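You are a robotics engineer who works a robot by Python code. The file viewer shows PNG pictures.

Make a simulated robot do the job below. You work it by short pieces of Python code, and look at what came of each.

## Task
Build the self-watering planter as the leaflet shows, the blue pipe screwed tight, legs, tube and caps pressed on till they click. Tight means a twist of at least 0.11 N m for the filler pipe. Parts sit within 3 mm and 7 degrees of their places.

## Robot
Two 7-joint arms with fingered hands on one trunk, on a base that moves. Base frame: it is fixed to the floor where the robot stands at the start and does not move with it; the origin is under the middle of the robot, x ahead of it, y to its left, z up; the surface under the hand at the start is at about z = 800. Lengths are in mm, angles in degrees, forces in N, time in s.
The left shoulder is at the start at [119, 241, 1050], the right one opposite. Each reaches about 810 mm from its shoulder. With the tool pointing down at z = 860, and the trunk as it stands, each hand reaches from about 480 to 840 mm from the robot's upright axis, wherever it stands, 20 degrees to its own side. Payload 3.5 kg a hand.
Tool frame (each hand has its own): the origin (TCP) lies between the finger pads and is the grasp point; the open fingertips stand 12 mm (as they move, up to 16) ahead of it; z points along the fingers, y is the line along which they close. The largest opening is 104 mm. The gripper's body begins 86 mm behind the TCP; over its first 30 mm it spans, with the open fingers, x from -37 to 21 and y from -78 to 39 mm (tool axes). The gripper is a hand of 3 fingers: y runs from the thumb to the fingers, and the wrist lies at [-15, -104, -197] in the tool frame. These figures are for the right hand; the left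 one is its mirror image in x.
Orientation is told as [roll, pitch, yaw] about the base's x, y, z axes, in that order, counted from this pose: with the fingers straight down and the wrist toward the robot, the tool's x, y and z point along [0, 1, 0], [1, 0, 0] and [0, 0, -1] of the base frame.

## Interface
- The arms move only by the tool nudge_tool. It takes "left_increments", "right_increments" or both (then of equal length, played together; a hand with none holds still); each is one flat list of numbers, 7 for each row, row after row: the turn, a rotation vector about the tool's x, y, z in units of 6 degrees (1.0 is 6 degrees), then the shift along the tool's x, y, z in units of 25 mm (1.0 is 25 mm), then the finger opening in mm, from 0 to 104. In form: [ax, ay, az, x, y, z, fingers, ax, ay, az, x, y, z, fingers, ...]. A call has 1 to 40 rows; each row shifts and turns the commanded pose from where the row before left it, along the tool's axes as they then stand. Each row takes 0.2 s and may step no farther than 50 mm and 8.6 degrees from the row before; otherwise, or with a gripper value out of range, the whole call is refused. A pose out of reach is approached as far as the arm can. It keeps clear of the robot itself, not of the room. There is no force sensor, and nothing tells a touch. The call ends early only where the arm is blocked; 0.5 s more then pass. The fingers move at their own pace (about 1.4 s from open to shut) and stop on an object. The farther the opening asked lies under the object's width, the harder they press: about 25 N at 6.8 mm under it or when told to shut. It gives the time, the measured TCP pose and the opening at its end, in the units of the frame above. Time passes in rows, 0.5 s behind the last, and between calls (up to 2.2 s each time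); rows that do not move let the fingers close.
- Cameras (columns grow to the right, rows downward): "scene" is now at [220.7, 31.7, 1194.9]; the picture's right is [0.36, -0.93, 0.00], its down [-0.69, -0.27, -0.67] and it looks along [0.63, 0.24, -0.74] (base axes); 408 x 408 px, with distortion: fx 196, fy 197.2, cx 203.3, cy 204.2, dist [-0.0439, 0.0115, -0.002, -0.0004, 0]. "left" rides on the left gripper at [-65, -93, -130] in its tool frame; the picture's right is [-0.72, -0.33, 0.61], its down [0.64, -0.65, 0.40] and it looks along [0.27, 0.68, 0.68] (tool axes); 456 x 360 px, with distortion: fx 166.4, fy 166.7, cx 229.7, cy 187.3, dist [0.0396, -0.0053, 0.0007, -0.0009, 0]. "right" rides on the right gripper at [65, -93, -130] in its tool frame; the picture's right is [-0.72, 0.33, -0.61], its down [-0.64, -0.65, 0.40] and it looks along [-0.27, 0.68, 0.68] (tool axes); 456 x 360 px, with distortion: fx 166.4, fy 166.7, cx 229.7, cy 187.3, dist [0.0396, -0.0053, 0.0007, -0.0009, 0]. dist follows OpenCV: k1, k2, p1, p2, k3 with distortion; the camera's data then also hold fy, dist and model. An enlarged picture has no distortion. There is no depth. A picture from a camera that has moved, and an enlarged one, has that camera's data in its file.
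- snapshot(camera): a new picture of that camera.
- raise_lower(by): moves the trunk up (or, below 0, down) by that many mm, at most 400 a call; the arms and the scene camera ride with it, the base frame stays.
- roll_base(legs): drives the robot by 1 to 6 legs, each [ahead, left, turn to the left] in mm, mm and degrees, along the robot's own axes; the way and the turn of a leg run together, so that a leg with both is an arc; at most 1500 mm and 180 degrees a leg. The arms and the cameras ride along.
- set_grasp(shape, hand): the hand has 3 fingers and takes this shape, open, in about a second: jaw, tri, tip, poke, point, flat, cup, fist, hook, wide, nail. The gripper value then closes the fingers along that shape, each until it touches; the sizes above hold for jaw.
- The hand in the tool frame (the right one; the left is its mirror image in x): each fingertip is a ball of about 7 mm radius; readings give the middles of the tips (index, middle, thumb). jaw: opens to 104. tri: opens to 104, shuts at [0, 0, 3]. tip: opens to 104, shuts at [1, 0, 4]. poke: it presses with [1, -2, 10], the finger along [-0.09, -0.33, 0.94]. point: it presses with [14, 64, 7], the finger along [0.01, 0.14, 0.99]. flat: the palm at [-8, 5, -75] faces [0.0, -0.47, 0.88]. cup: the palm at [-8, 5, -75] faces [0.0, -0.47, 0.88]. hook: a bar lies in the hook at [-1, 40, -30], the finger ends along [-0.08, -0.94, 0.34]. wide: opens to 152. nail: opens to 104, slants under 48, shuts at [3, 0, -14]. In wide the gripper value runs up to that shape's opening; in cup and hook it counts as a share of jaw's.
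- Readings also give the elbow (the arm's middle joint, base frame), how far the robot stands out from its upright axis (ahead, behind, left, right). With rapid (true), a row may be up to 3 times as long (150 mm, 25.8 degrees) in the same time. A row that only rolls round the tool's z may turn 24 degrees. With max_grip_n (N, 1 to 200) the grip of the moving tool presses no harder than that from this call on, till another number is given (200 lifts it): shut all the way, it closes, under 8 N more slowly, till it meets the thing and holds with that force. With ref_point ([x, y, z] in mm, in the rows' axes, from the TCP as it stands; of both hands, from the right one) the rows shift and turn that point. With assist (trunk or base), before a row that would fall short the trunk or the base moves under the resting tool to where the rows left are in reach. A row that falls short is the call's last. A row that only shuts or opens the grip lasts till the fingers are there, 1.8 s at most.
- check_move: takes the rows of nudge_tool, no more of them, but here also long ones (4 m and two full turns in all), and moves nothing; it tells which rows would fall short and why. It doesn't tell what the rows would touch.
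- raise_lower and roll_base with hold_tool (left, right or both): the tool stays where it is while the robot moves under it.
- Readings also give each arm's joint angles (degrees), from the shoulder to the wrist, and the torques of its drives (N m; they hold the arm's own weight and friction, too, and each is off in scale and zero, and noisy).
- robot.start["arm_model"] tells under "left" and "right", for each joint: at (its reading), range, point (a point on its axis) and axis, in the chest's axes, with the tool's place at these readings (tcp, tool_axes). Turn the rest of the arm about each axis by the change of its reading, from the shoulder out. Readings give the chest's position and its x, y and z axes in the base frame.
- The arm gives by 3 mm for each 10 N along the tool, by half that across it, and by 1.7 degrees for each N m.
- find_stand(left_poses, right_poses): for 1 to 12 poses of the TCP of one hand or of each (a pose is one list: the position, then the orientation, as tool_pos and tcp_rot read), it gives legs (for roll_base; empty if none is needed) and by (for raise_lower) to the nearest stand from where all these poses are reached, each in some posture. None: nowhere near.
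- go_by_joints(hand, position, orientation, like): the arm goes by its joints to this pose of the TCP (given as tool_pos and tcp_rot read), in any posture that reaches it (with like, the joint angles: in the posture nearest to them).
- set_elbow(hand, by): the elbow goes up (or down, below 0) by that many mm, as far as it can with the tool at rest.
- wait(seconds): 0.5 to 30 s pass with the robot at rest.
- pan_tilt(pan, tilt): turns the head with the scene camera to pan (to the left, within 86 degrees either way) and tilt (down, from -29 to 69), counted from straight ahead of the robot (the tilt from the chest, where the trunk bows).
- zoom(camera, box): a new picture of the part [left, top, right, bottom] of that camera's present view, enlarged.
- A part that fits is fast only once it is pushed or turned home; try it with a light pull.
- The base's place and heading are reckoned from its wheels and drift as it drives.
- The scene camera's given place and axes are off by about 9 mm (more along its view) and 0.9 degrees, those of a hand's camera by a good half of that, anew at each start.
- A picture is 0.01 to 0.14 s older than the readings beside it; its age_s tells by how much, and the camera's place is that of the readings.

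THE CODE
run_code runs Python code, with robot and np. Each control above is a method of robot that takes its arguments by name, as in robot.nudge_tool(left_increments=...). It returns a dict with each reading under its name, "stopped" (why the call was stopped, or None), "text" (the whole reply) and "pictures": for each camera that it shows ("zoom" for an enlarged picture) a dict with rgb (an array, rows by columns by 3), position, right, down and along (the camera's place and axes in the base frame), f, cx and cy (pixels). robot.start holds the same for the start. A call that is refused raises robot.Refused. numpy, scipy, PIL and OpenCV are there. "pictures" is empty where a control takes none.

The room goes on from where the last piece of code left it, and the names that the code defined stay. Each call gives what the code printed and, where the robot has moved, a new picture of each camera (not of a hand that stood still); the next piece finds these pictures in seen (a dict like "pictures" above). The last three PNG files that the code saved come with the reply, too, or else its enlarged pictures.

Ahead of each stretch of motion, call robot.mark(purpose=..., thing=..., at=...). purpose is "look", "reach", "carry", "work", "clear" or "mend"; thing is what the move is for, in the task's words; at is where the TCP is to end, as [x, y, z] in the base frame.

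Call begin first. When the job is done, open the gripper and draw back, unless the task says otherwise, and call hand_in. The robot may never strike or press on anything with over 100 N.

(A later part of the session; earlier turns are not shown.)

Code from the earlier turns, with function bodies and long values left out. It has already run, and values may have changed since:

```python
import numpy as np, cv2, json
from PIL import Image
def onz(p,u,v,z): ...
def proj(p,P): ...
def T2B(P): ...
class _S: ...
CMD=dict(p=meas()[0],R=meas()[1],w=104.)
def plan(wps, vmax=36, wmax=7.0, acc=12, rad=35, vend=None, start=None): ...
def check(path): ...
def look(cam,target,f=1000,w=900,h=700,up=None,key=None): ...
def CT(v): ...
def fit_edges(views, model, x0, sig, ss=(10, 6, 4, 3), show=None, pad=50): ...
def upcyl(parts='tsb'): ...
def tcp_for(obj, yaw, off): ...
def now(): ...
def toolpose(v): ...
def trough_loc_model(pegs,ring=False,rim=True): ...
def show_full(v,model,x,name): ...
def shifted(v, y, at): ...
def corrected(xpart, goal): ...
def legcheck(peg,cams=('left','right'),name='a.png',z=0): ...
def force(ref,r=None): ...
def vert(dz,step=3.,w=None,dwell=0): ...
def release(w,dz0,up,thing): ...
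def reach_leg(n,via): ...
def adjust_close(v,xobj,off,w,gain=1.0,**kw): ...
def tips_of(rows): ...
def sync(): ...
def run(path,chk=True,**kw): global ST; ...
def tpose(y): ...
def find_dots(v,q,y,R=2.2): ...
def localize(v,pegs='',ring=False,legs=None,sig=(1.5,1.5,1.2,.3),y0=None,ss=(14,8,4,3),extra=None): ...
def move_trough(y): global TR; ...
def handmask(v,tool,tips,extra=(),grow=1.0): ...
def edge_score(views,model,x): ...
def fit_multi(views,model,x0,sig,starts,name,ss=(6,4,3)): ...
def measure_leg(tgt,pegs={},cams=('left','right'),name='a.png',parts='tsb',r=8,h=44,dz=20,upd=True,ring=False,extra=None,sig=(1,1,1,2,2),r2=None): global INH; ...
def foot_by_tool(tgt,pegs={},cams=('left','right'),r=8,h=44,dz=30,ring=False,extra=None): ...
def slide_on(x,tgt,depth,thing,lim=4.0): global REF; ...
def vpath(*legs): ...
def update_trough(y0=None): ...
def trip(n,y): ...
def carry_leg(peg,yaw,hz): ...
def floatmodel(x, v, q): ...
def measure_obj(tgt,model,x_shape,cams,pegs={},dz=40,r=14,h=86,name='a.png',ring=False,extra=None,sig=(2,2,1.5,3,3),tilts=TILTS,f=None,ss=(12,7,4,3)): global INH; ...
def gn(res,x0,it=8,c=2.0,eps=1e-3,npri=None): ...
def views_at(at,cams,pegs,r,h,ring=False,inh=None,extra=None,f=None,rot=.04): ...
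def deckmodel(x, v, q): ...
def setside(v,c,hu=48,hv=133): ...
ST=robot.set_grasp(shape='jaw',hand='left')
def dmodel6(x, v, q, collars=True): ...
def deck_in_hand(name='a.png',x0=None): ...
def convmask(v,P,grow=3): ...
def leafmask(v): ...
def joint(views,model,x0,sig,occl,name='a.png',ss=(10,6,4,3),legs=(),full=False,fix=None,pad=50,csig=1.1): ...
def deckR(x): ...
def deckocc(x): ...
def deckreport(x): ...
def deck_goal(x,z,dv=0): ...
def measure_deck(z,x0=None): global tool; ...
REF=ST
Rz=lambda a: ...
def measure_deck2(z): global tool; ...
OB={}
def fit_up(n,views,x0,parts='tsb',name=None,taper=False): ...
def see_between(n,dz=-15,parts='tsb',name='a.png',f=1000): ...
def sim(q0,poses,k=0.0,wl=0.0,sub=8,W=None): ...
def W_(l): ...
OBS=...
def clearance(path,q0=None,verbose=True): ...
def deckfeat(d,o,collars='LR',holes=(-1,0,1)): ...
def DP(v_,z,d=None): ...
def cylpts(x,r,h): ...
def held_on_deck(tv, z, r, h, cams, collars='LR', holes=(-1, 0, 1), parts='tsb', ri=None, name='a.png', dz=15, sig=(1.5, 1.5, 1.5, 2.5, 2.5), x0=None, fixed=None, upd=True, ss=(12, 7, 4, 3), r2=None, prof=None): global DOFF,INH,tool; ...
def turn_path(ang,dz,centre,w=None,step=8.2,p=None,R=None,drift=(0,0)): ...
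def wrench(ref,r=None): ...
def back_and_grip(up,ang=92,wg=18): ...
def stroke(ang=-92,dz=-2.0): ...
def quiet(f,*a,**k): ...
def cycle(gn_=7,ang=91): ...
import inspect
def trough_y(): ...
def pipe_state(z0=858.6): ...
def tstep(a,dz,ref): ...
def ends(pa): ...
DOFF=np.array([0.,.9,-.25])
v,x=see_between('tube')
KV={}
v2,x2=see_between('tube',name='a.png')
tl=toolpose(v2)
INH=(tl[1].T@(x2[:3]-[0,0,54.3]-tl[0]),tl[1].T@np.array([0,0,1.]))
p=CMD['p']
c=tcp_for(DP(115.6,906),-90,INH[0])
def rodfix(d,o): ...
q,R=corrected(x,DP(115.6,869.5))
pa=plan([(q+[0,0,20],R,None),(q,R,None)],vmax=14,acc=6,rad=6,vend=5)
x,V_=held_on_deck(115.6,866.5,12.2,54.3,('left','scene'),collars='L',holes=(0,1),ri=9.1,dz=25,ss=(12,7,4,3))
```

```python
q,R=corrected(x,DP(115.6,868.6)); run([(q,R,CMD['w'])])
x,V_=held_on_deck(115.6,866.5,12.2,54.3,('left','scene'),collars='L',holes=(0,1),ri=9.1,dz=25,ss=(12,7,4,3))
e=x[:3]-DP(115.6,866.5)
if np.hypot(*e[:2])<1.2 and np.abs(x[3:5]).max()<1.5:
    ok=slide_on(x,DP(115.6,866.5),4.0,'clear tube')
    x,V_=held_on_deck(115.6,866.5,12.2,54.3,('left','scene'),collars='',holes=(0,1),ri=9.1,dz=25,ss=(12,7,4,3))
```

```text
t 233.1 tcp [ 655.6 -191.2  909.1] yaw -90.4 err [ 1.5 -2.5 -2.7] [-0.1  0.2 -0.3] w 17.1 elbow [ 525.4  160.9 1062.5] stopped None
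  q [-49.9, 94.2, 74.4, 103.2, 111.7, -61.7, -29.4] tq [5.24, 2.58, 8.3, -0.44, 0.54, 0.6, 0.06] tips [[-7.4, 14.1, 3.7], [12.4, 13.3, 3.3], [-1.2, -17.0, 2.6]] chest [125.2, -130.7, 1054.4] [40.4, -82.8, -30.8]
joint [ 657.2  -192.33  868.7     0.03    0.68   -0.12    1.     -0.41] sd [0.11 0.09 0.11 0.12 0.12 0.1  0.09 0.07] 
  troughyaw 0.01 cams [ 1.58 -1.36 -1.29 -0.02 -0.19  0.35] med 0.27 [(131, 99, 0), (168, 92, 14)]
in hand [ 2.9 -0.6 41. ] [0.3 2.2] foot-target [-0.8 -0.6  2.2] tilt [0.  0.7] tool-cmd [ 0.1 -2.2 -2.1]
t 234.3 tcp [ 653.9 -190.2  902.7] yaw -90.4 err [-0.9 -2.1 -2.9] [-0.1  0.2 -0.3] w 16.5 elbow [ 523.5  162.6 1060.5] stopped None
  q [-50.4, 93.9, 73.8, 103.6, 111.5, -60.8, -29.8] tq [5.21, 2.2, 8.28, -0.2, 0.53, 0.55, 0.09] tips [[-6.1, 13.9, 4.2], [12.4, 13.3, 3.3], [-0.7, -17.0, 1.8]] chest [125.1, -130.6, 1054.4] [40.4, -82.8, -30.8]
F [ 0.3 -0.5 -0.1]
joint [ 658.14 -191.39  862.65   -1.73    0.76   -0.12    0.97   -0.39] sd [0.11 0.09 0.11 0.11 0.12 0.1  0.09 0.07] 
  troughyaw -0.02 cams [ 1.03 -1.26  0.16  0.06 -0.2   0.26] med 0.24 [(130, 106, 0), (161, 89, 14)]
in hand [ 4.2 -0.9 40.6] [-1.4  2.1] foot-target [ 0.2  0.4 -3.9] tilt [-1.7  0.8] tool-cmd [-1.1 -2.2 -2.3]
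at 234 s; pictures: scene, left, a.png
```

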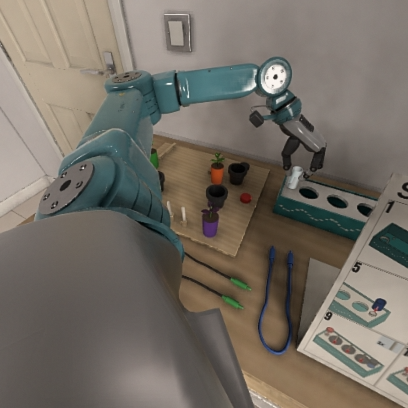

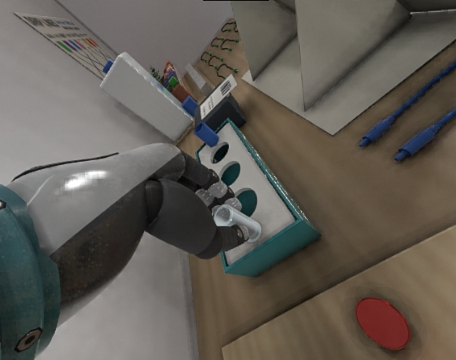

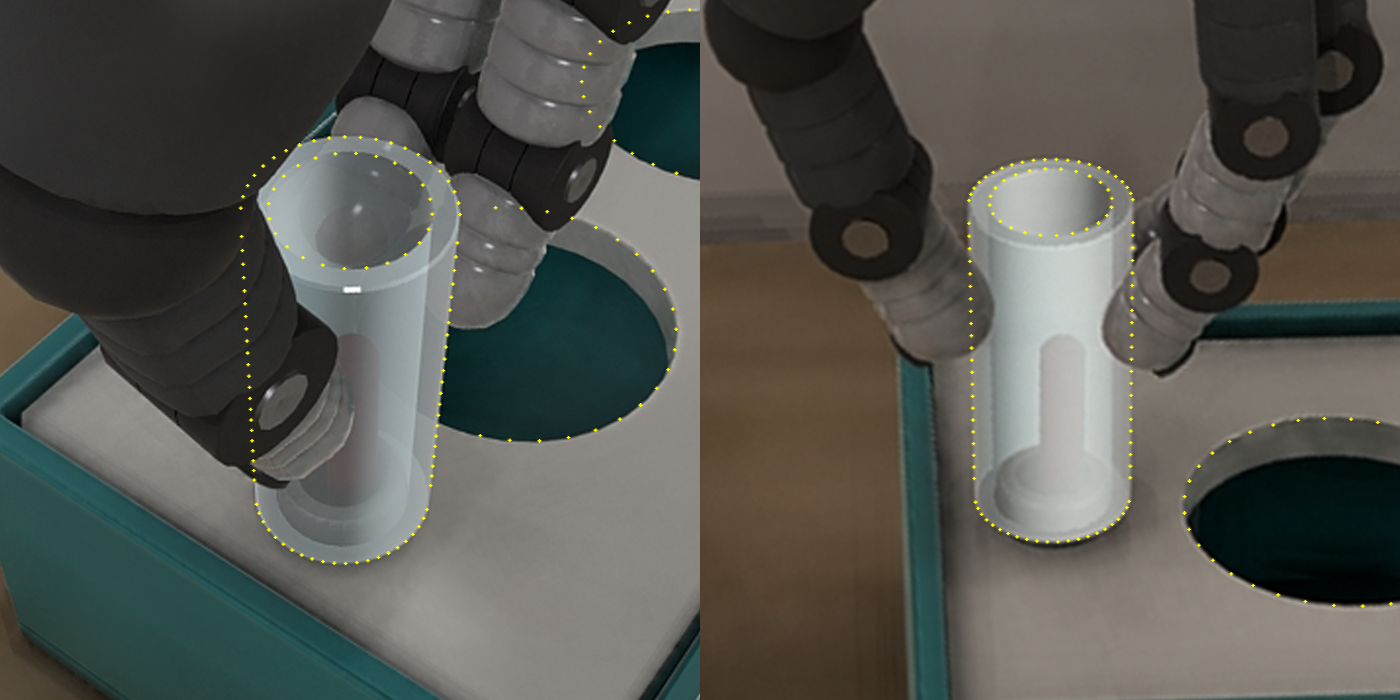

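```python
def tube_state():
    x,V_=quiet(held_on_deck,115.6,866.5,12.2,54.3,('left','scene'),collars='',holes=(0,1),ri=9.1,dz=25,ss=(12,7,4,3))
    print('  foot z %.2f'%x[2],'off',(x[:3]-DP(115.6,0))[:2],'tilt',x[3:5],'in hand',INH[0],'deck',DOFF,'F',force(REF)); return x
def pipe_top():
    v=look('right',DP(-115.8,880),1900,900,800); x=fit_edges([v],upcyl('tsb'),np.r_[DP(-115.8,903.2),14.7,44.4],[.3,.3,3,.01,.01],ss=(14,8,4,3),show='b.png'); return x
pipe_top()
robot.mark(purpose='work',thing='clear tube',at=list(T2B(CMD['p']-[0,0,4.3])))
p,R,w=CMD['p'],CMD['R'],CMD['w']
quiet(run,[(p+[1.2,-.3,-2.5],R,w),(p+[1.2,-.3,-5],R,w),(p+[1.2,-.3,-7.5],R,w)]); x=tube_state(); pipe_top()
```

```text
fit [ 648.55 -423.34  901.25   14.7    44.4 ] sd [0.26 0.04 0.35 0.01 0.01] n 70 med 0.16
  foot z 858.58 off [0.5 0.3] tilt [ 0.  -0.1] in hand [ 2.5 -1.3 40. ] deck [-0.1  1.  -0.4] F [-1.2  0.8  7.5]
fit [ 648.59 -423.39  901.31   14.7    44.4 ] sd [0.26 0.04 0.35 0.01 0.01] n 69 med 0.16
at 235 s; pictures: scene, left, a.png, b.png
```

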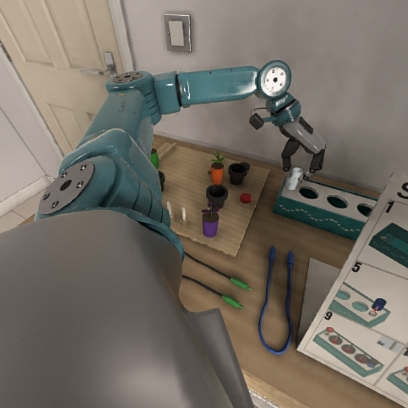

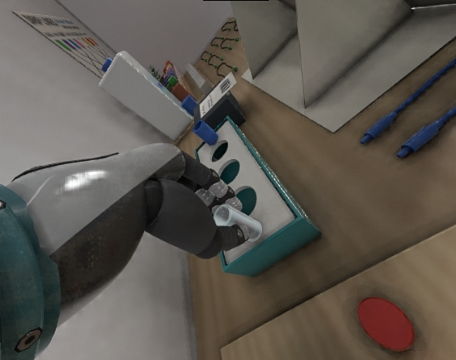

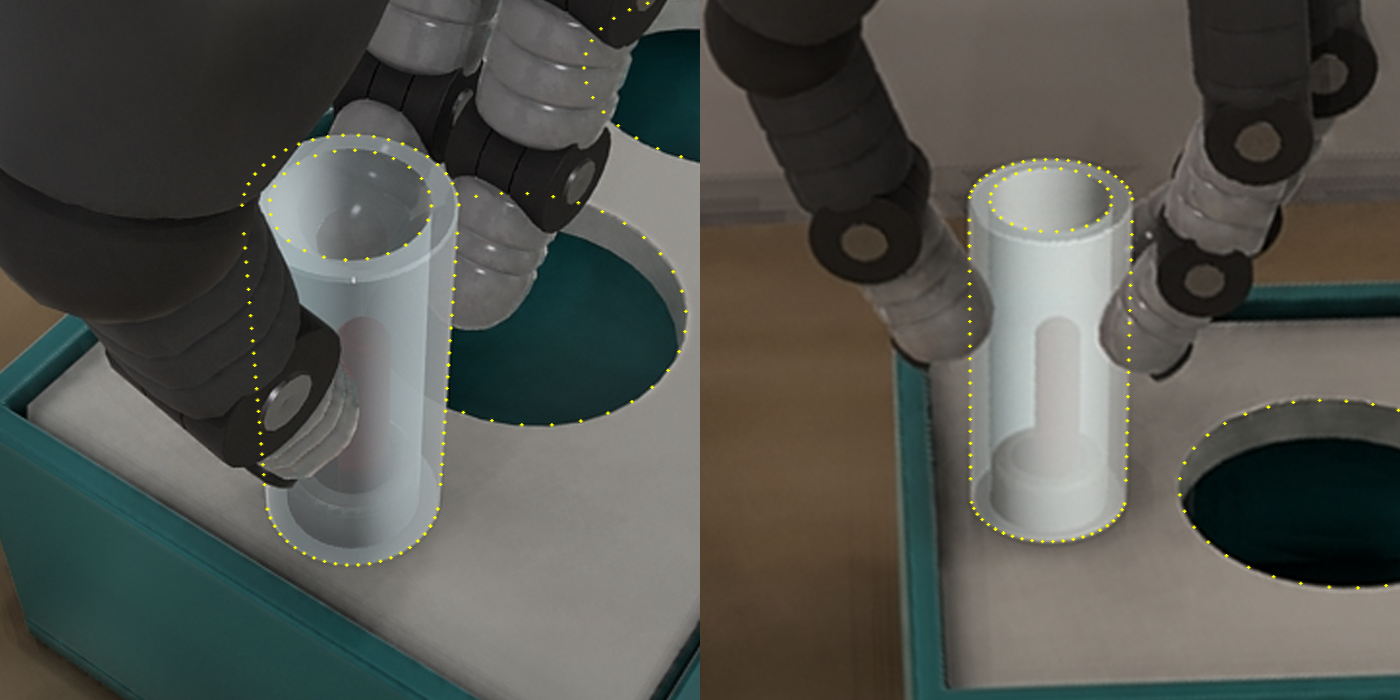

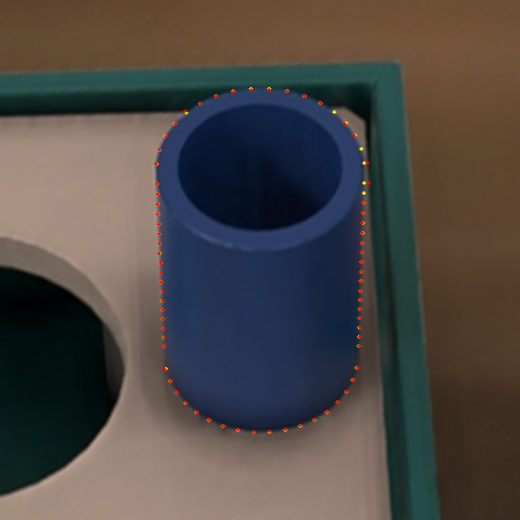

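```python
quiet(run,vert(-4.5,2.3)); x=tube_state(); pipe_top()
```

```text
foot z 858.73 off [0.3 0.2] tilt [-0.1  0.1] in hand [ 2.2 -1.7 38.8] deck [-0.1  0.8 -0.3] F [-2.5  1.6 13.1]
fit [ 649.   -422.97  904.27   14.69   44.4 ] sd [0.27 0.04 0.37 0.01 0.01] n 71 med 0.45
at 236 s; pictures: scene, a.png, b.png
```

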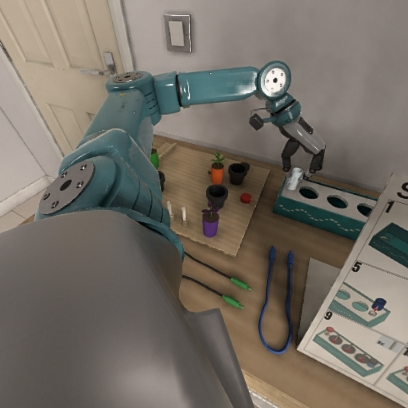

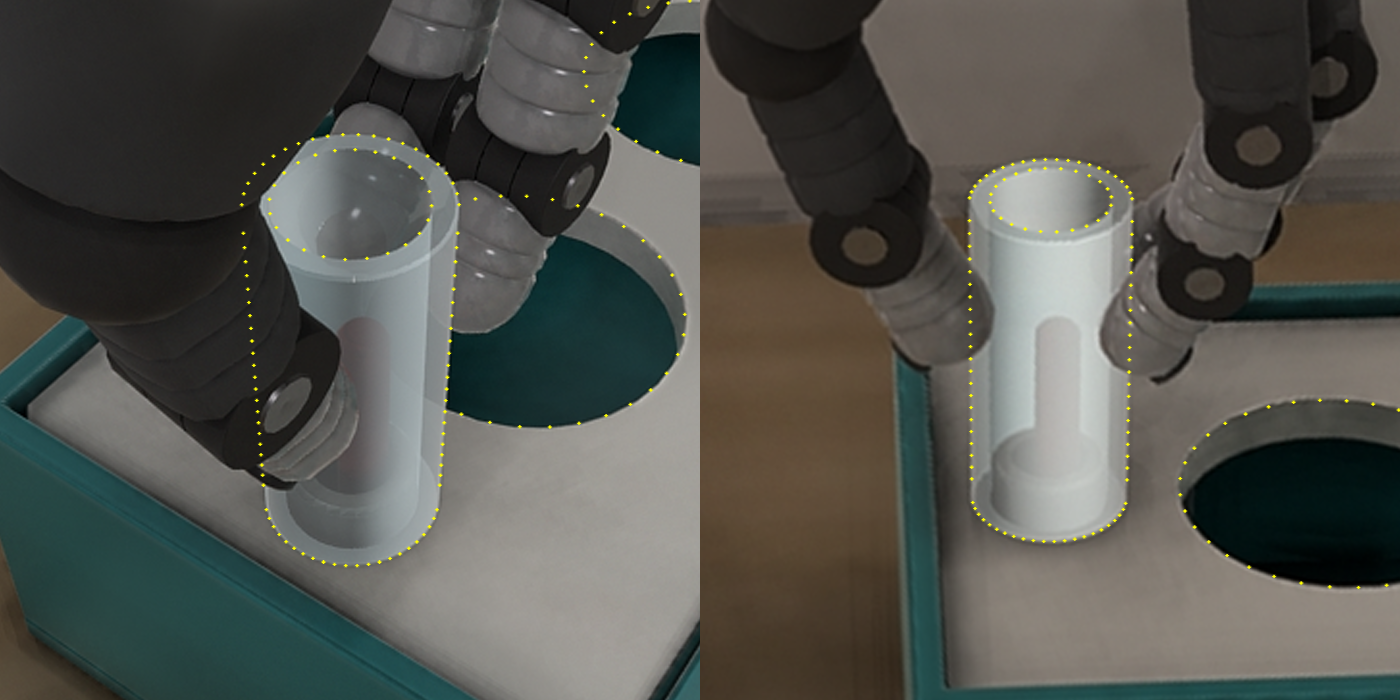

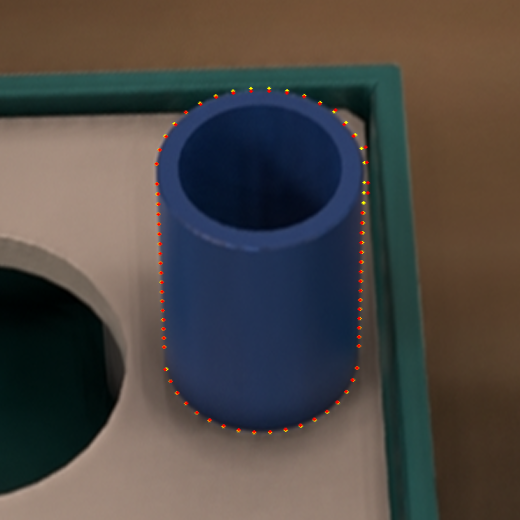

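```python
S_a=look('scene',DP(115.6,868),3000,800,800); L_a=look('left',DP(115.6,866),1500,800,800)
quiet(run,vpath((-2.5,2.5),(0,1),(10.5,3.5))); print(force(REF))
S_b=look('scene',DP(115.6,868),3000,800,800); L_b=look('left',DP(115.6,866),1500,800,800)
Image.fromarray(np.vstack([np.hstack([S_a['rgb'],S_b['rgb']]),np.hstack([L_a['rgb'],L_b['rgb']])])).save('b.png')
x=tube_state()
```

```text
[ 0.1 -2.2  0.9]
  foot z 858.81 off [-0.   0.2] tilt [-0.1  0.2] in hand [ 2.8 -1.4 39.8] deck [ 0.3  1.  -0.2] F [ 0.1 -2.2  0.9]
at 237 s; pictures: scene, b.png, a.png
```

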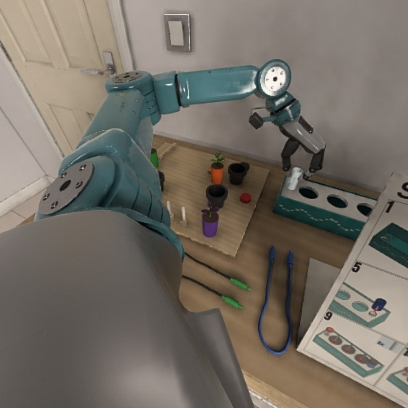

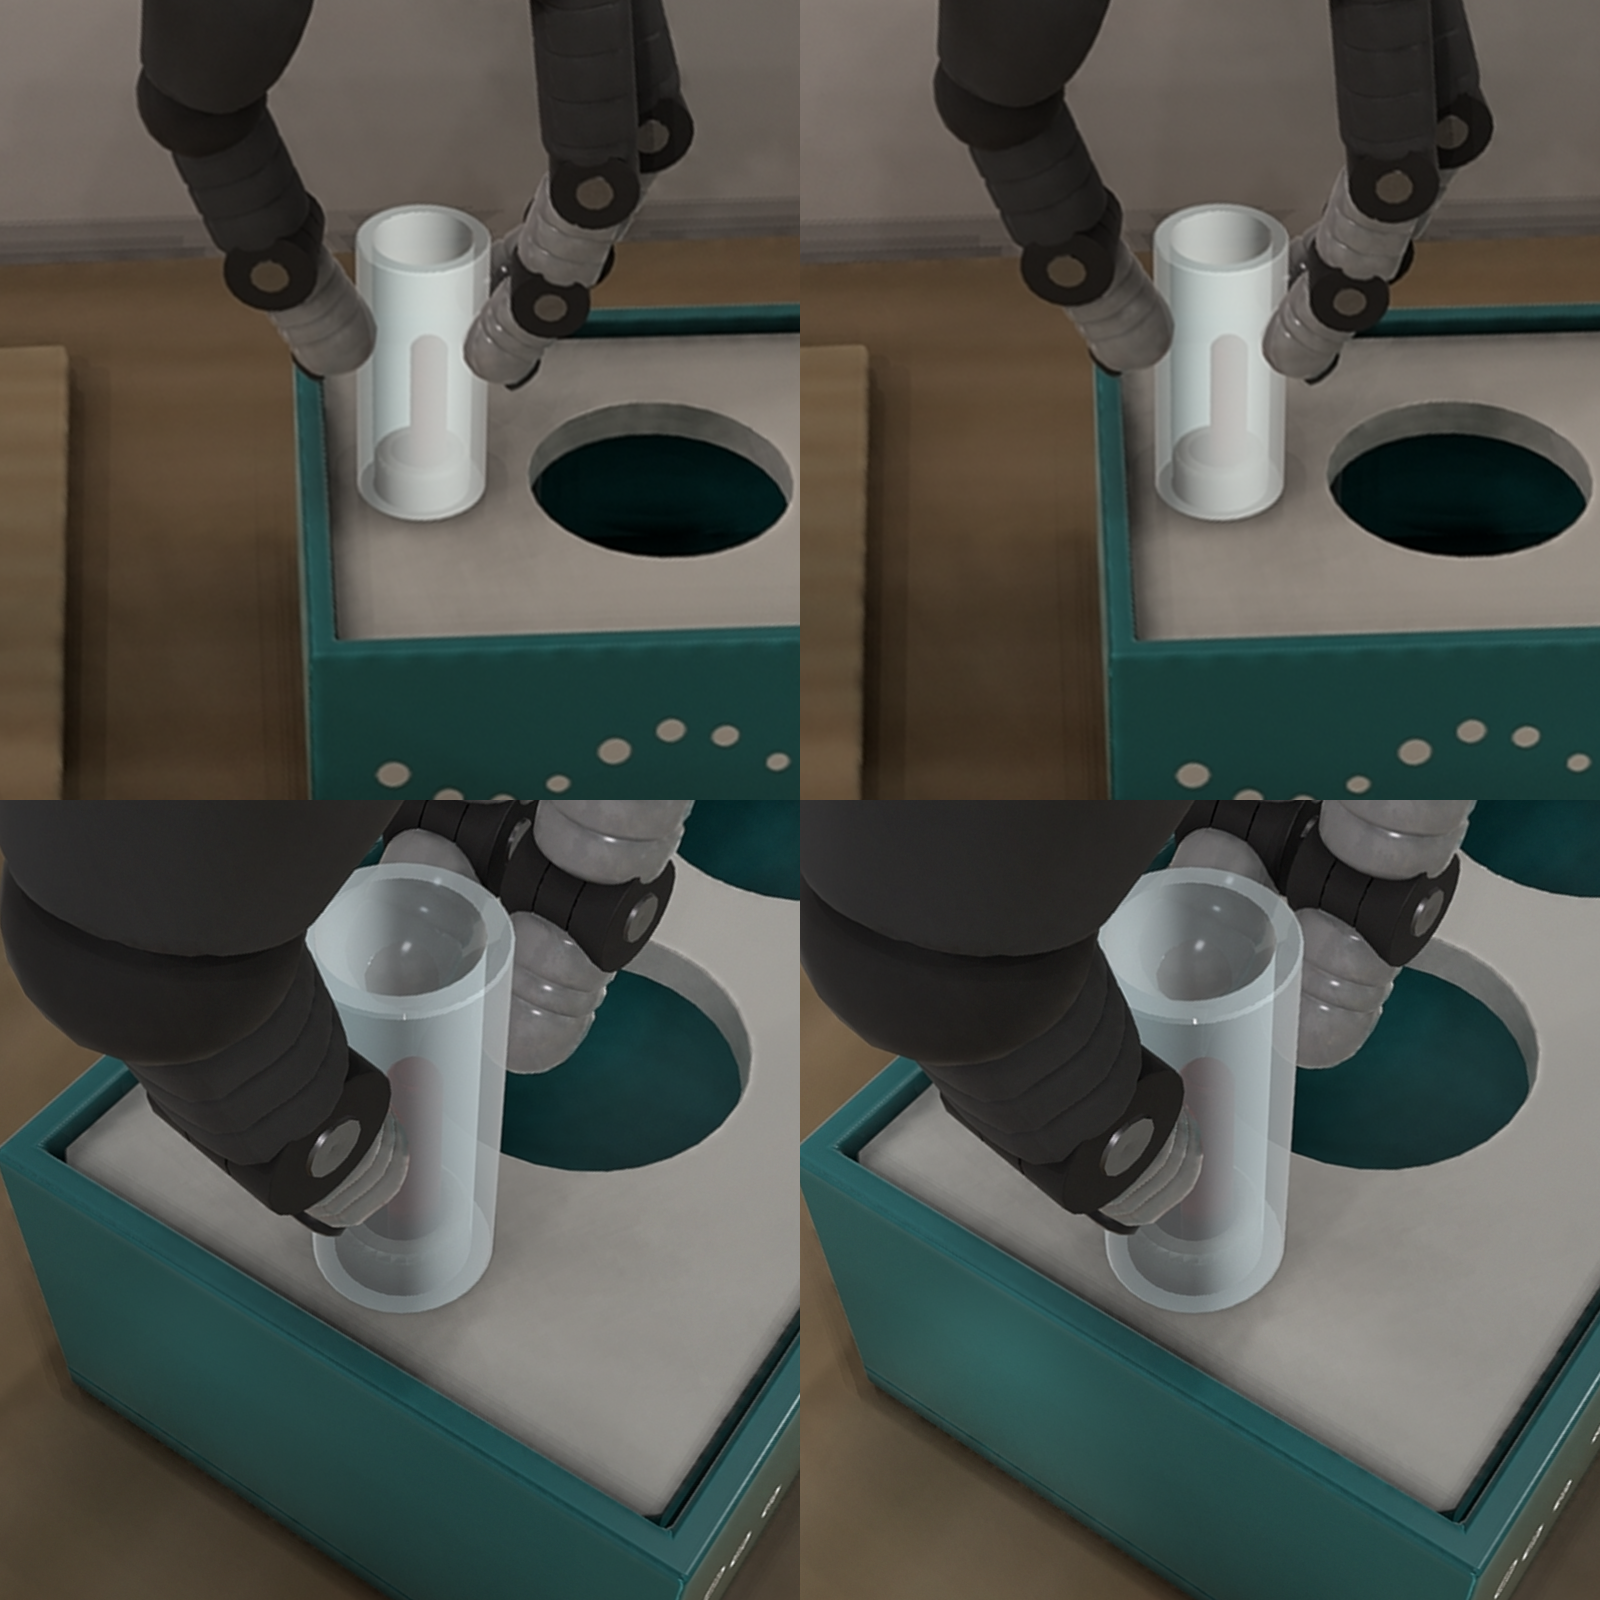

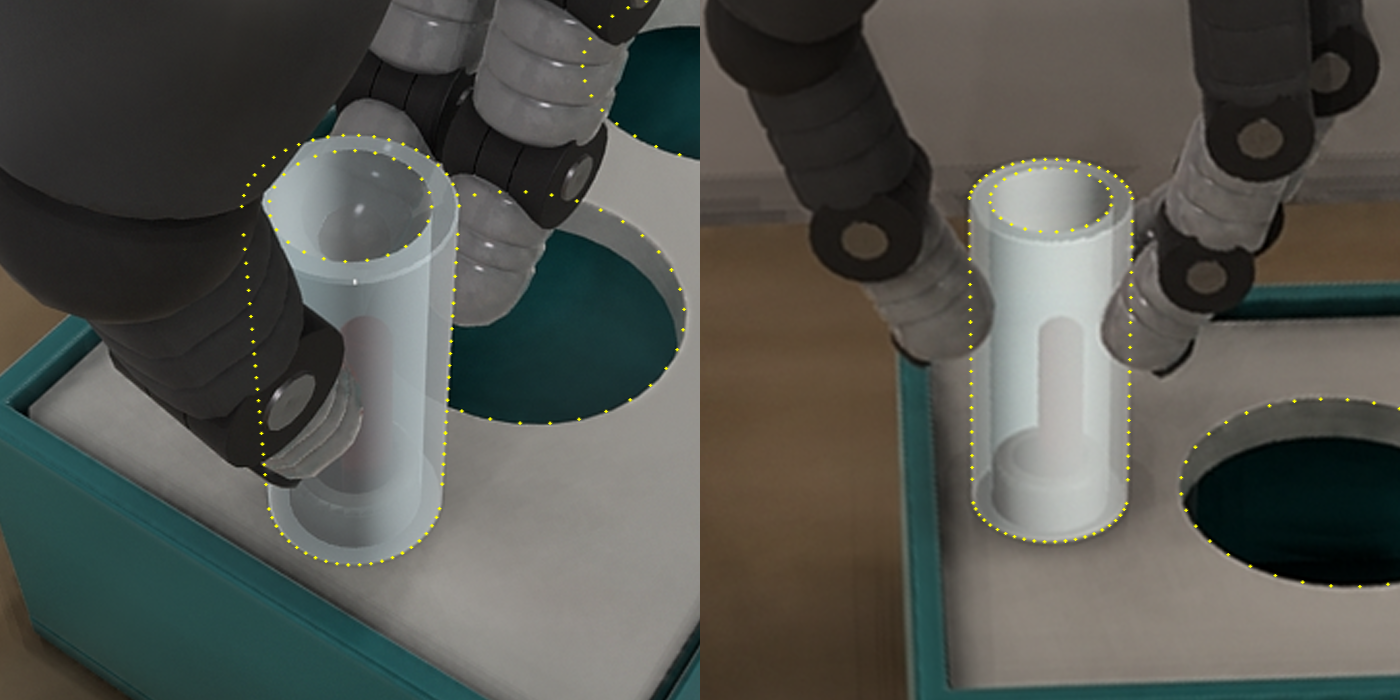

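```python
quiet(run,vert(3.2,3.2)); print(force(REF))
S_c=look('scene',DP(115.6,868),3000,800,800); L_c=look('left',DP(115.6,866),1500,800,800)
Image.fromarray(np.vstack([np.hstack([S_b['rgb'],S_c['rgb']]),np.hstack([L_b['rgb'],L_c['rgb']])])).save('b.png')
D0=DOFF.copy(); x=tube_state(); DOFF=D0
```

```text
[-0.9 -0.2 -1.8]
  foot z 861.38 off [-2.9  0.9] tilt [ 1. -0.] in hand [ 1.9 -1.6 39.8] deck [ 1.8  0.9 -0.3] F [-0.9 -0.2 -1.8]
at 238 s; pictures: scene, b.png, a.png
```

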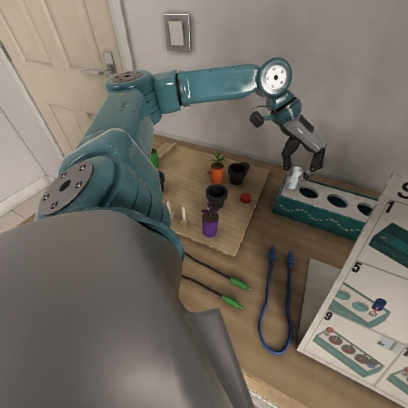

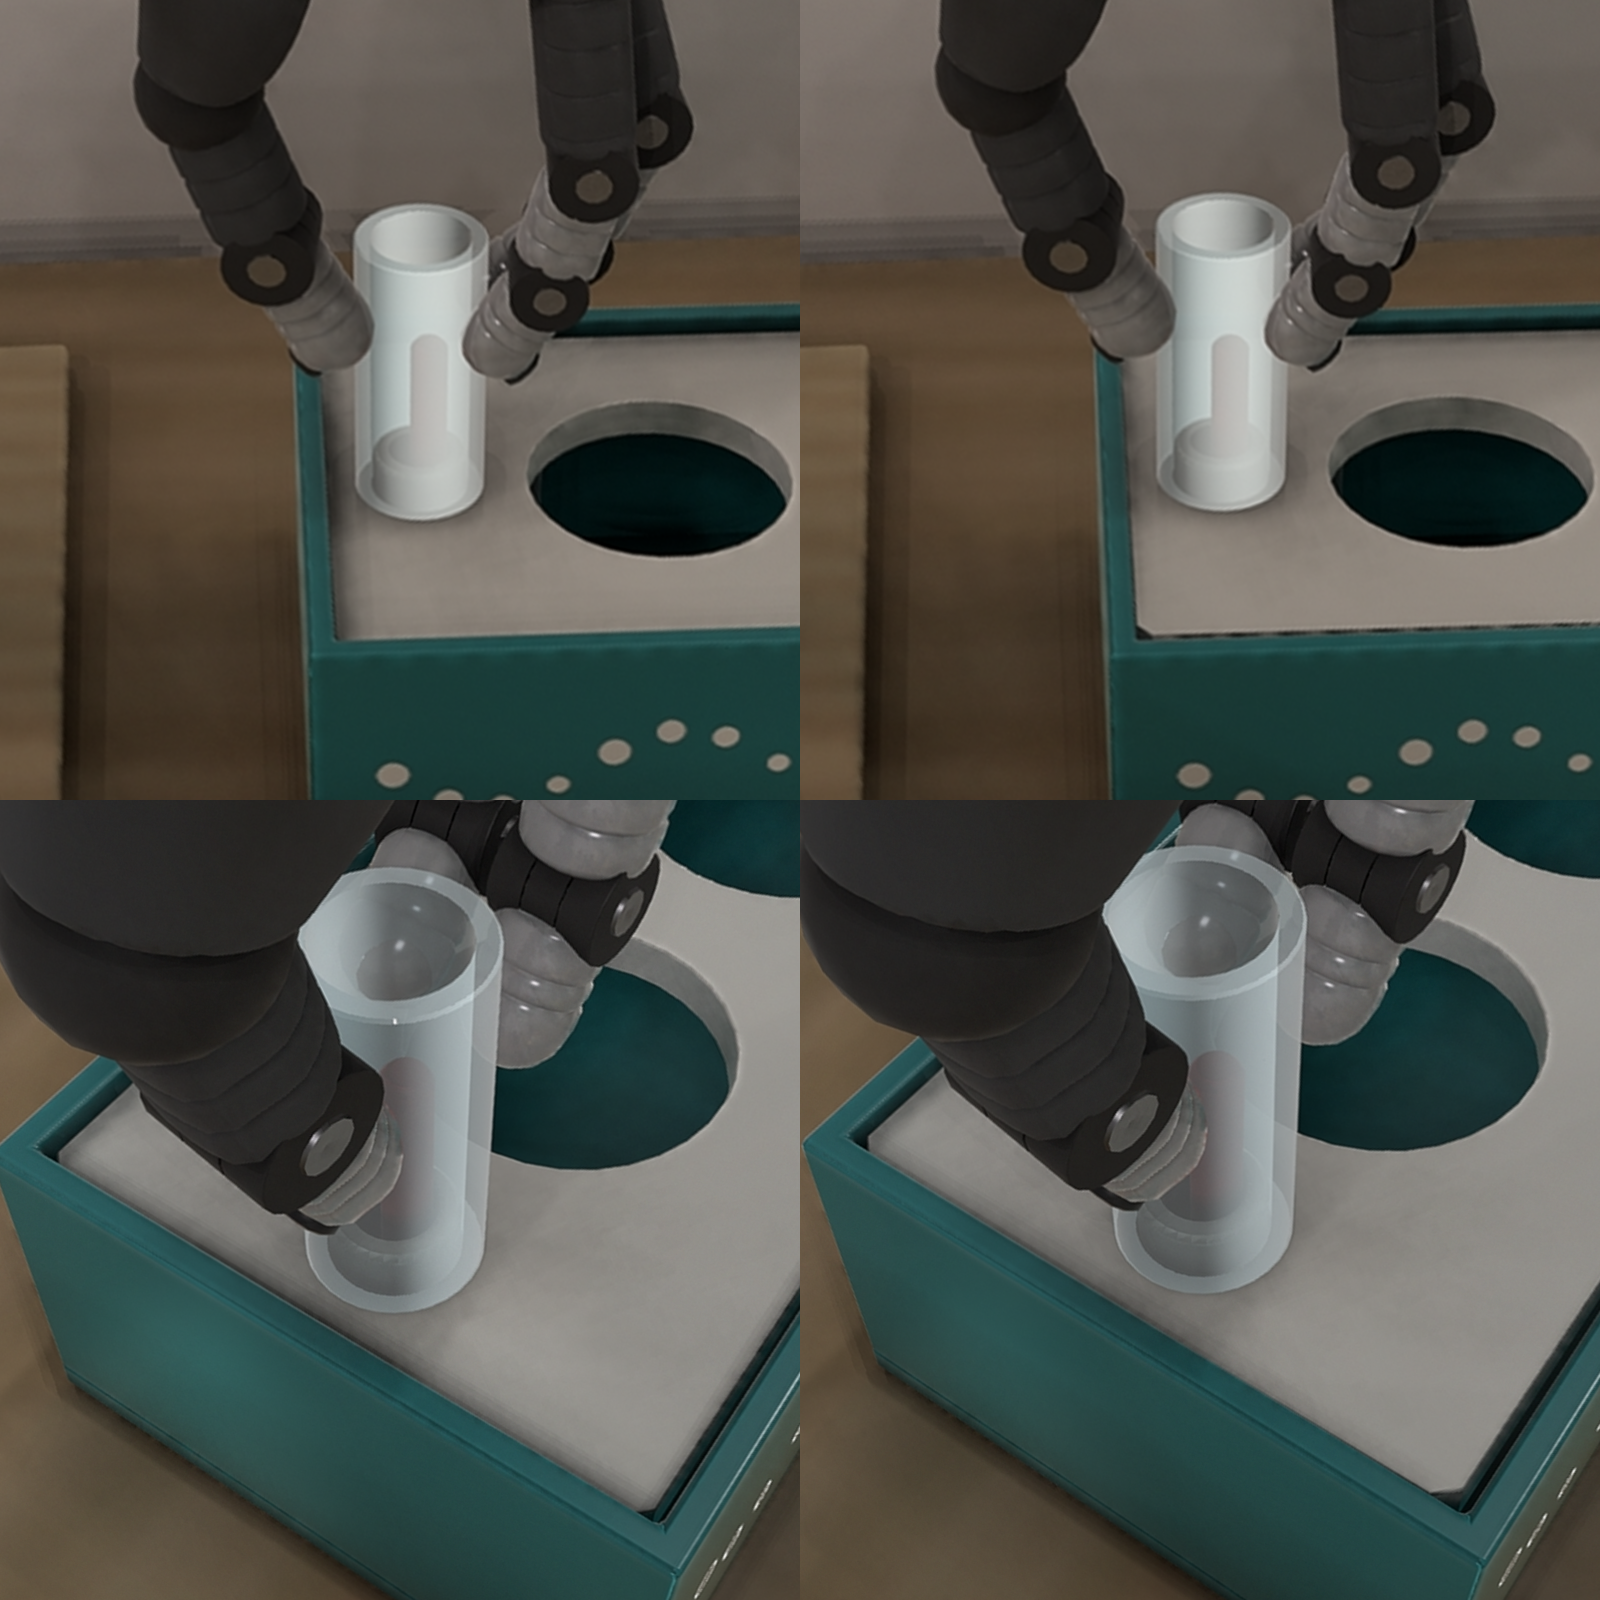

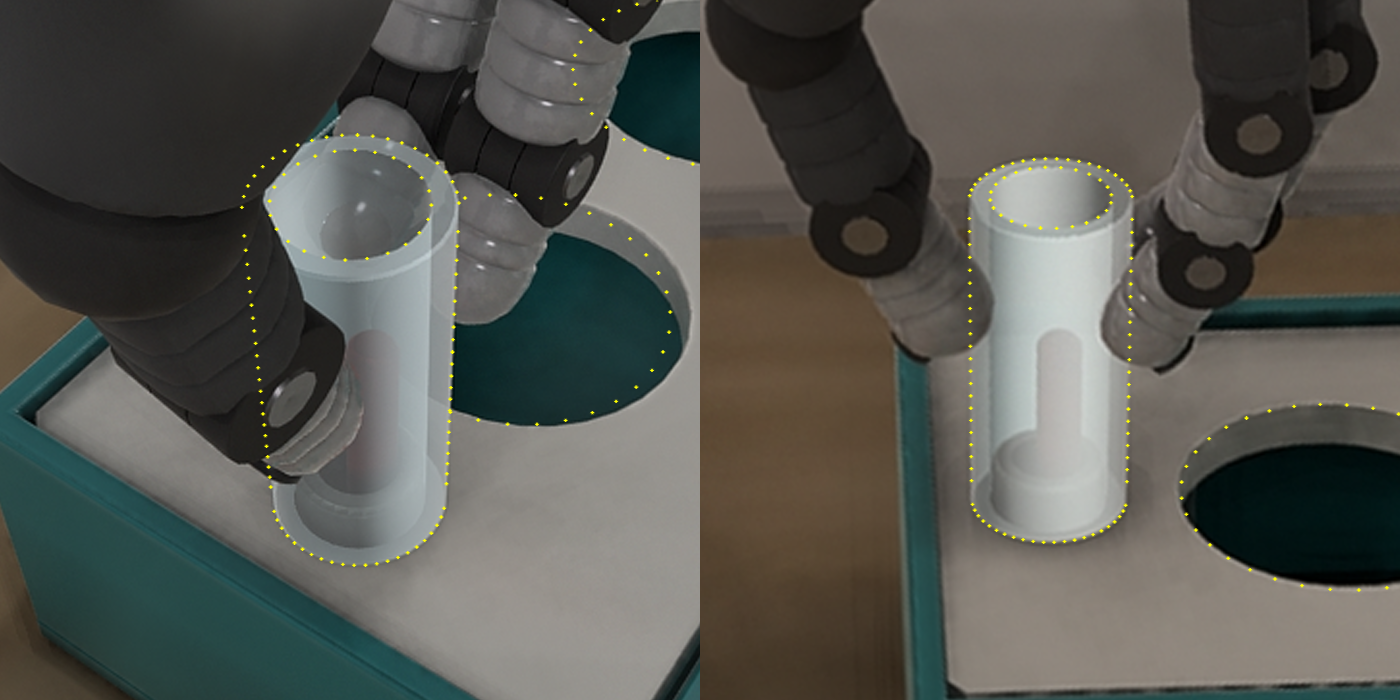

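```python
robot.mark(purpose='clear',thing='clear tube',at=list(T2B(CMD['p']-[0,0,3.4])))
p,R=CMD['p']-[0,0,3.4],CMD['R']; quiet(run,[(p,R,CMD['w']),(p,R,CMD['w']),(p,R,46)])
x=tube_state(); TUBE=x.copy(); OBS['tube']=(x[0],x[1],13,914); del OBS['rod']
v=look('scene',[660,-30,850],2200,1300,1000); KV['kit_s2']=v; Image.fromarray(v['rgb']).save('b.png')
print(v['position'])
for n in('red','black'):
  for yaw in (-20,-35,-50,-65,-78,-90,-100):
    g=tcp_for([*OB[n][:2],821.5],yaw,(2.5,-.3,0)); p=CMD['p']
    pa=plan([(p+[0,0,45],None,None),(g+[0,0,110],yaw,None),(g,None,None)],rad=[18,45])
    print(n,yaw,check(pa)[:60].replace('\n',' '),end=' '); clearance(pa)
```

```text
foot z 858.68 off [0.3 0.2] tilt [0.  0.1] in hand [ 2.5 -1.6 39.5] deck [ 0.5  0.9 -0.2] F [-0.2  0.  -0.1]
[ 225.9  -90.9 1197. ]
red -20 every row is in reach left fingertips at the last pose, as n clear [(('cam', 'purple'), 33), (('wrist', 'purple'), 46), (('fore', 'purple'), 55)] min elbow z 979 max joint step 10 end q [-35.  69.  52. 141.  49. -81.  61.]
red -35 every row is in reach left fingertips at the last pose, as n clear [(('cam', 'purple'), 12), (('wrist', 'purple'), 52), (('fore', 'purple'), 61)] min elbow z 961 max joint step 10 end q [-34.  64.  54. 138.  57. -74.  39.]
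red -50 every row is in reach left fingertips at the last pose, as n clear [(('cam', 'purple'), 3), (('wrist', 'purple'), 64), (('wrist', 'orange'), 66)] min elbow z 954 max joint step 9 end q [-33.  62.  56. 134.  68. -69.  17.]
red -65 every row is in reach left fingertips at the last pose, as n clear [(('cam', 'purple'), 6), (('wrist', 'orange'), 53), (('cam', 'potC'), 65)] min elbow z 956 max joint step 9 end q [-32.  62.  57. 128.  81. -67.  -4.]
red -78 every row is in reach left fingertips at the last pose, as n clear [(('cam', 'purple'), 20), (('wrist', 'orange'), 45), (('fore', 'orange'), 58)] min elbow z 962 max joint step 6 end q [-32.  65.  56. 123.  91. -68. -21.]
red -90 every row is in reach left fingertips at the last pose, as n clear [(('cam', 'purple'), 39), (('wrist', 'orange'), 43), (('fore', 'orange'), 54)] min elbow z 972 max joint step 6 end q [-31.  68.  55. 117. 100. -70. -36.]
red -100 every row is in reach left fingertips at the last pose, as n clear [(('cam', 'orange'), 40), (('wrist', 'orange'), 43), (('fore', 'orange'), 52)] min elbow z 983 max joint step 5 end q [-32.  71.  54. 113. 107. -73. -48.]
black -20 every row is in reach left fingertips at the last pose, as n clear [(('cam', 'orange'), 38), (('wrist', 'orange'), 43), (('fore', 'orange'), 53)] min elbow z 995 max joint step 6 end q [-31.  75.  51. 107.  60. -65.  36.]
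black -35 every row is in reach left fingertips at the last pose, as n clear [(('cam', 'orange'), 15), (('wrist', 'orange'), 43), (('fore', 'orange'), 53)] min elbow z 992 max joint step 5 end q [-30.  74.  52. 103.  72. -60.  14.]
black -50 every row is in reach left fingertips at the last pose, as n clear [(('cam', 'orange'), 2), (('wrist', 'orange'), 47), (('fore', 'orange'), 57)] min elbow z 996 max joint step 5 end q [-30.  75.  52.  96.  86. -59. -10.]
black -65 every row is in reach left fingertips at the last pose, as n clear [(('cam', 'orange'), 2), (('wrist', 'orange'), 58), (('fore', 'orange'), 65)] min elbow z 1007 max joint step 5 end q [-30.  79.  50.  88. 101. -61. -33.]
black -78 every row is in reach left fingertips at the last pose, as n clear [(('cam', 'orange'), 2), (('wrist', 'orange'), 71), (('fore', 'orange'), 73)] min elbow z 1023 max joint step 5 end q [-31.  84.  48.  81. 114. -64. -52.]
black -90 every row is in reach left fingertips at the last pose, as n clear [(('cam', 'orange'), 10), (('fore', 'orange'), 80), (('cam', 'potB'), 81)] min elbow z 1042 max joint step 7 end q [-35.  89.  47.  73. 125. -69. -69.]
black -100 every row is in reach left fingertips at the last pose, as n clear [(('cam', 'orange'), 24), (('fore', 'orange'), 84), (('cam', 'potB'), 89)] min elbow z 1055 max joint step 8 end q [-40.  95.  47.  66. 134. -74. -82.]
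at 243 s; pictures: scene, left, a.png, b.png
```

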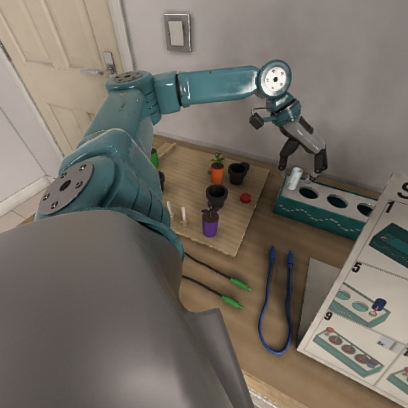

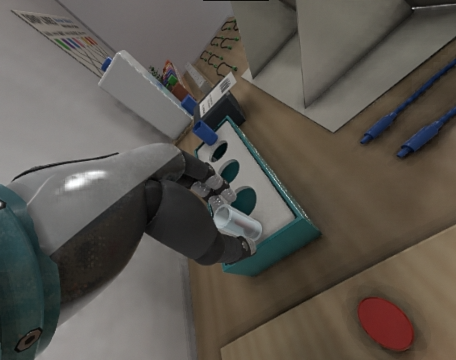

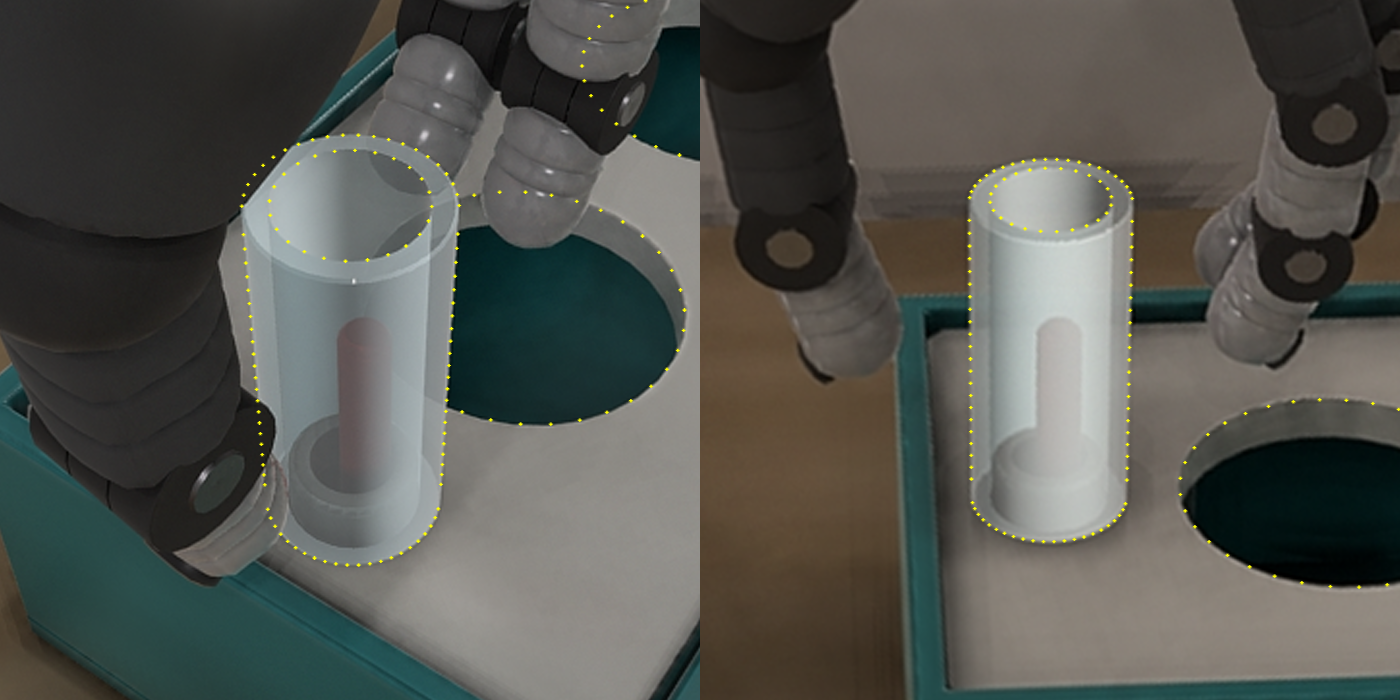

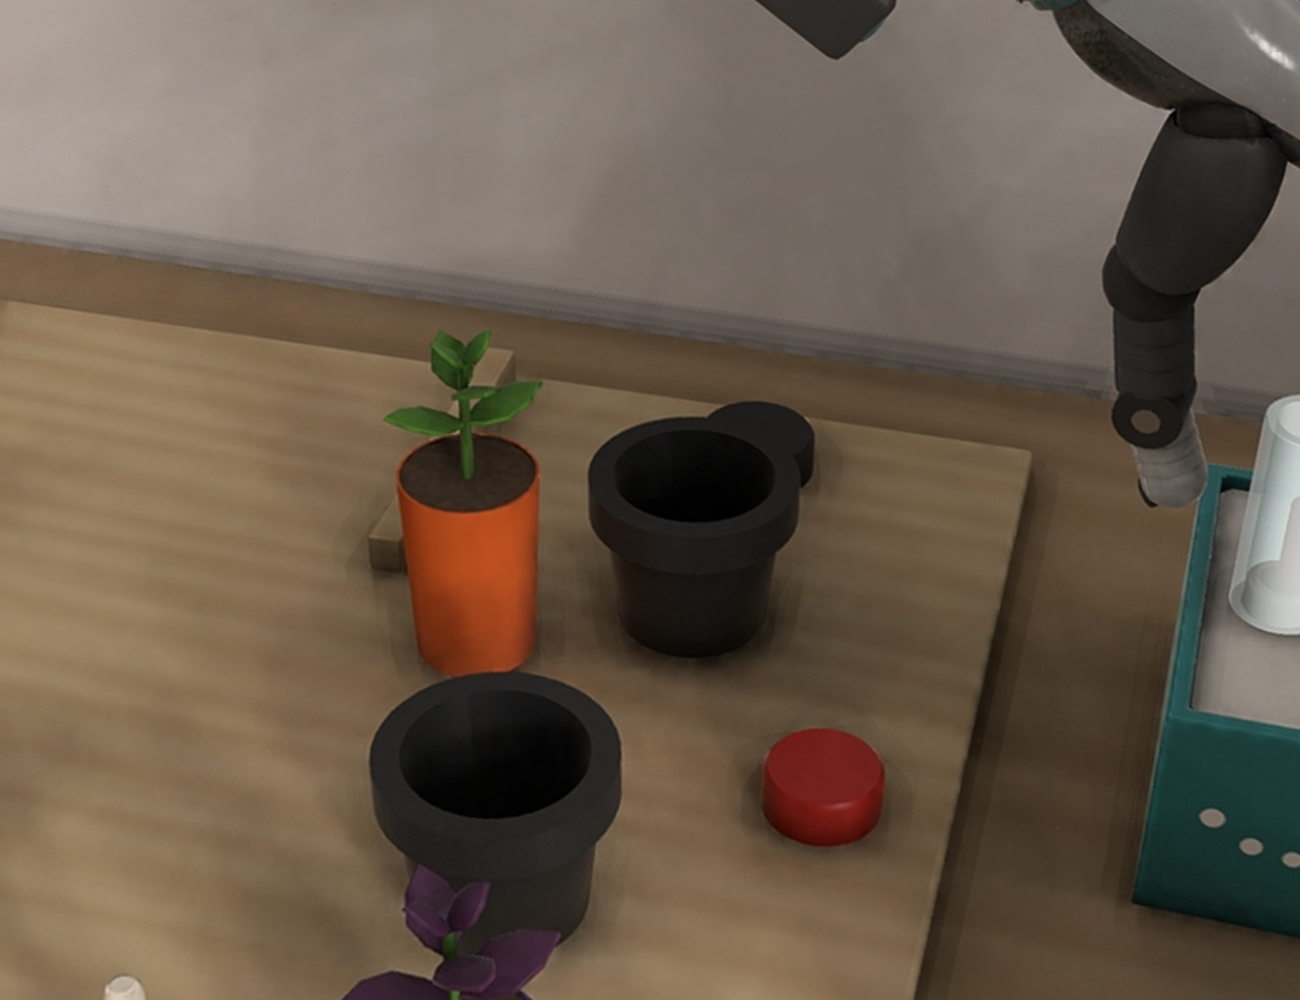

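```python
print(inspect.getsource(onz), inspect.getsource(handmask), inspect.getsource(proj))
v=KV['kit_s2']; q=CT(v)
def ray(q,uv):
    d=q['along']+(uv[0]-q['cx'])/q['f']*q['right']+(uv[1]-q['cy'])/q['f']*q['down']; return d/np.linalg.norm(d)
def on_plane(q,uv,p0,n):
    d=ray(q,uv); return q['position']+d*((np.array(p0)-q['position'])@n/(d@n))
n=np.r_[(np.array([650.8,18.3])-q['position'][:2]),0]; n/=np.linalg.norm(n)
for uv in[(467,475),(445,332),(490,332),(385,418),(542,383)]: print(on_plane(q,uv,[650.8,18.3,0],n))
vh=look('scene',now()[0]+[0,50,90],1100,1000,1000); qh=CT(vh); p,R=now()
im=vh['rgb'].copy()
for y in range(-160,81,20):
    for z in range(-220,21,20):
        u=proj(qh,(p+R@np.array([0,y,z]))[None])[0]; cv2.circle(im,tuple(int(a) for a in u),2,(255,255,0) if y and z%100 else (255,0,0),-1)
Image.fromarray(im).save('b.png')
```

```text
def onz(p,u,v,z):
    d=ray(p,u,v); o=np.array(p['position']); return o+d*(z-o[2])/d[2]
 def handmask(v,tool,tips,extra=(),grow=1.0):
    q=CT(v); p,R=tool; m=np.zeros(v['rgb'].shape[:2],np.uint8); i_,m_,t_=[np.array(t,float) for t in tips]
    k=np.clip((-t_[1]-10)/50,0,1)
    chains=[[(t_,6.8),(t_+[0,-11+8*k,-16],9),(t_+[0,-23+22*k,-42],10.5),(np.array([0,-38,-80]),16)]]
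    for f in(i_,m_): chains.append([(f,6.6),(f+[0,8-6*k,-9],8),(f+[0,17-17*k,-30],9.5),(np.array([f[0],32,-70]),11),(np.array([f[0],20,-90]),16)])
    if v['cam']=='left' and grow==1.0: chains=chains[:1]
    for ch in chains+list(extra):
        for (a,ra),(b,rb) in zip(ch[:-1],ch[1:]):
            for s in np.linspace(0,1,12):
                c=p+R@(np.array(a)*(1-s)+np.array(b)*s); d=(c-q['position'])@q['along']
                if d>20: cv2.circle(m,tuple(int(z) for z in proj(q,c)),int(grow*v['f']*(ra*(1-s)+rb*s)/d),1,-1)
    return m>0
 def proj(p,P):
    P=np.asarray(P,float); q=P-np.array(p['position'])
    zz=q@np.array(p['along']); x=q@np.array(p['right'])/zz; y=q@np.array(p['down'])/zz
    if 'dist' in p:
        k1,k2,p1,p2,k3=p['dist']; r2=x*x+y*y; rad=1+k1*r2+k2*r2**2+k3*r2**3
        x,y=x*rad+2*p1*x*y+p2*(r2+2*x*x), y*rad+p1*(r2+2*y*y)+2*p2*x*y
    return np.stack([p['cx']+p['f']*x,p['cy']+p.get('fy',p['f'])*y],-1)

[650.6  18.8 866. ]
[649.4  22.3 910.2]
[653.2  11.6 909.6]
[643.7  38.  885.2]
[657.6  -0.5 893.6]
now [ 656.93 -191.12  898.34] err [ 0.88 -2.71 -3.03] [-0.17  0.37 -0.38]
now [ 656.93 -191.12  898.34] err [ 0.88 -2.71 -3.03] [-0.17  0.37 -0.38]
at 243 s; pictures: b.png
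```

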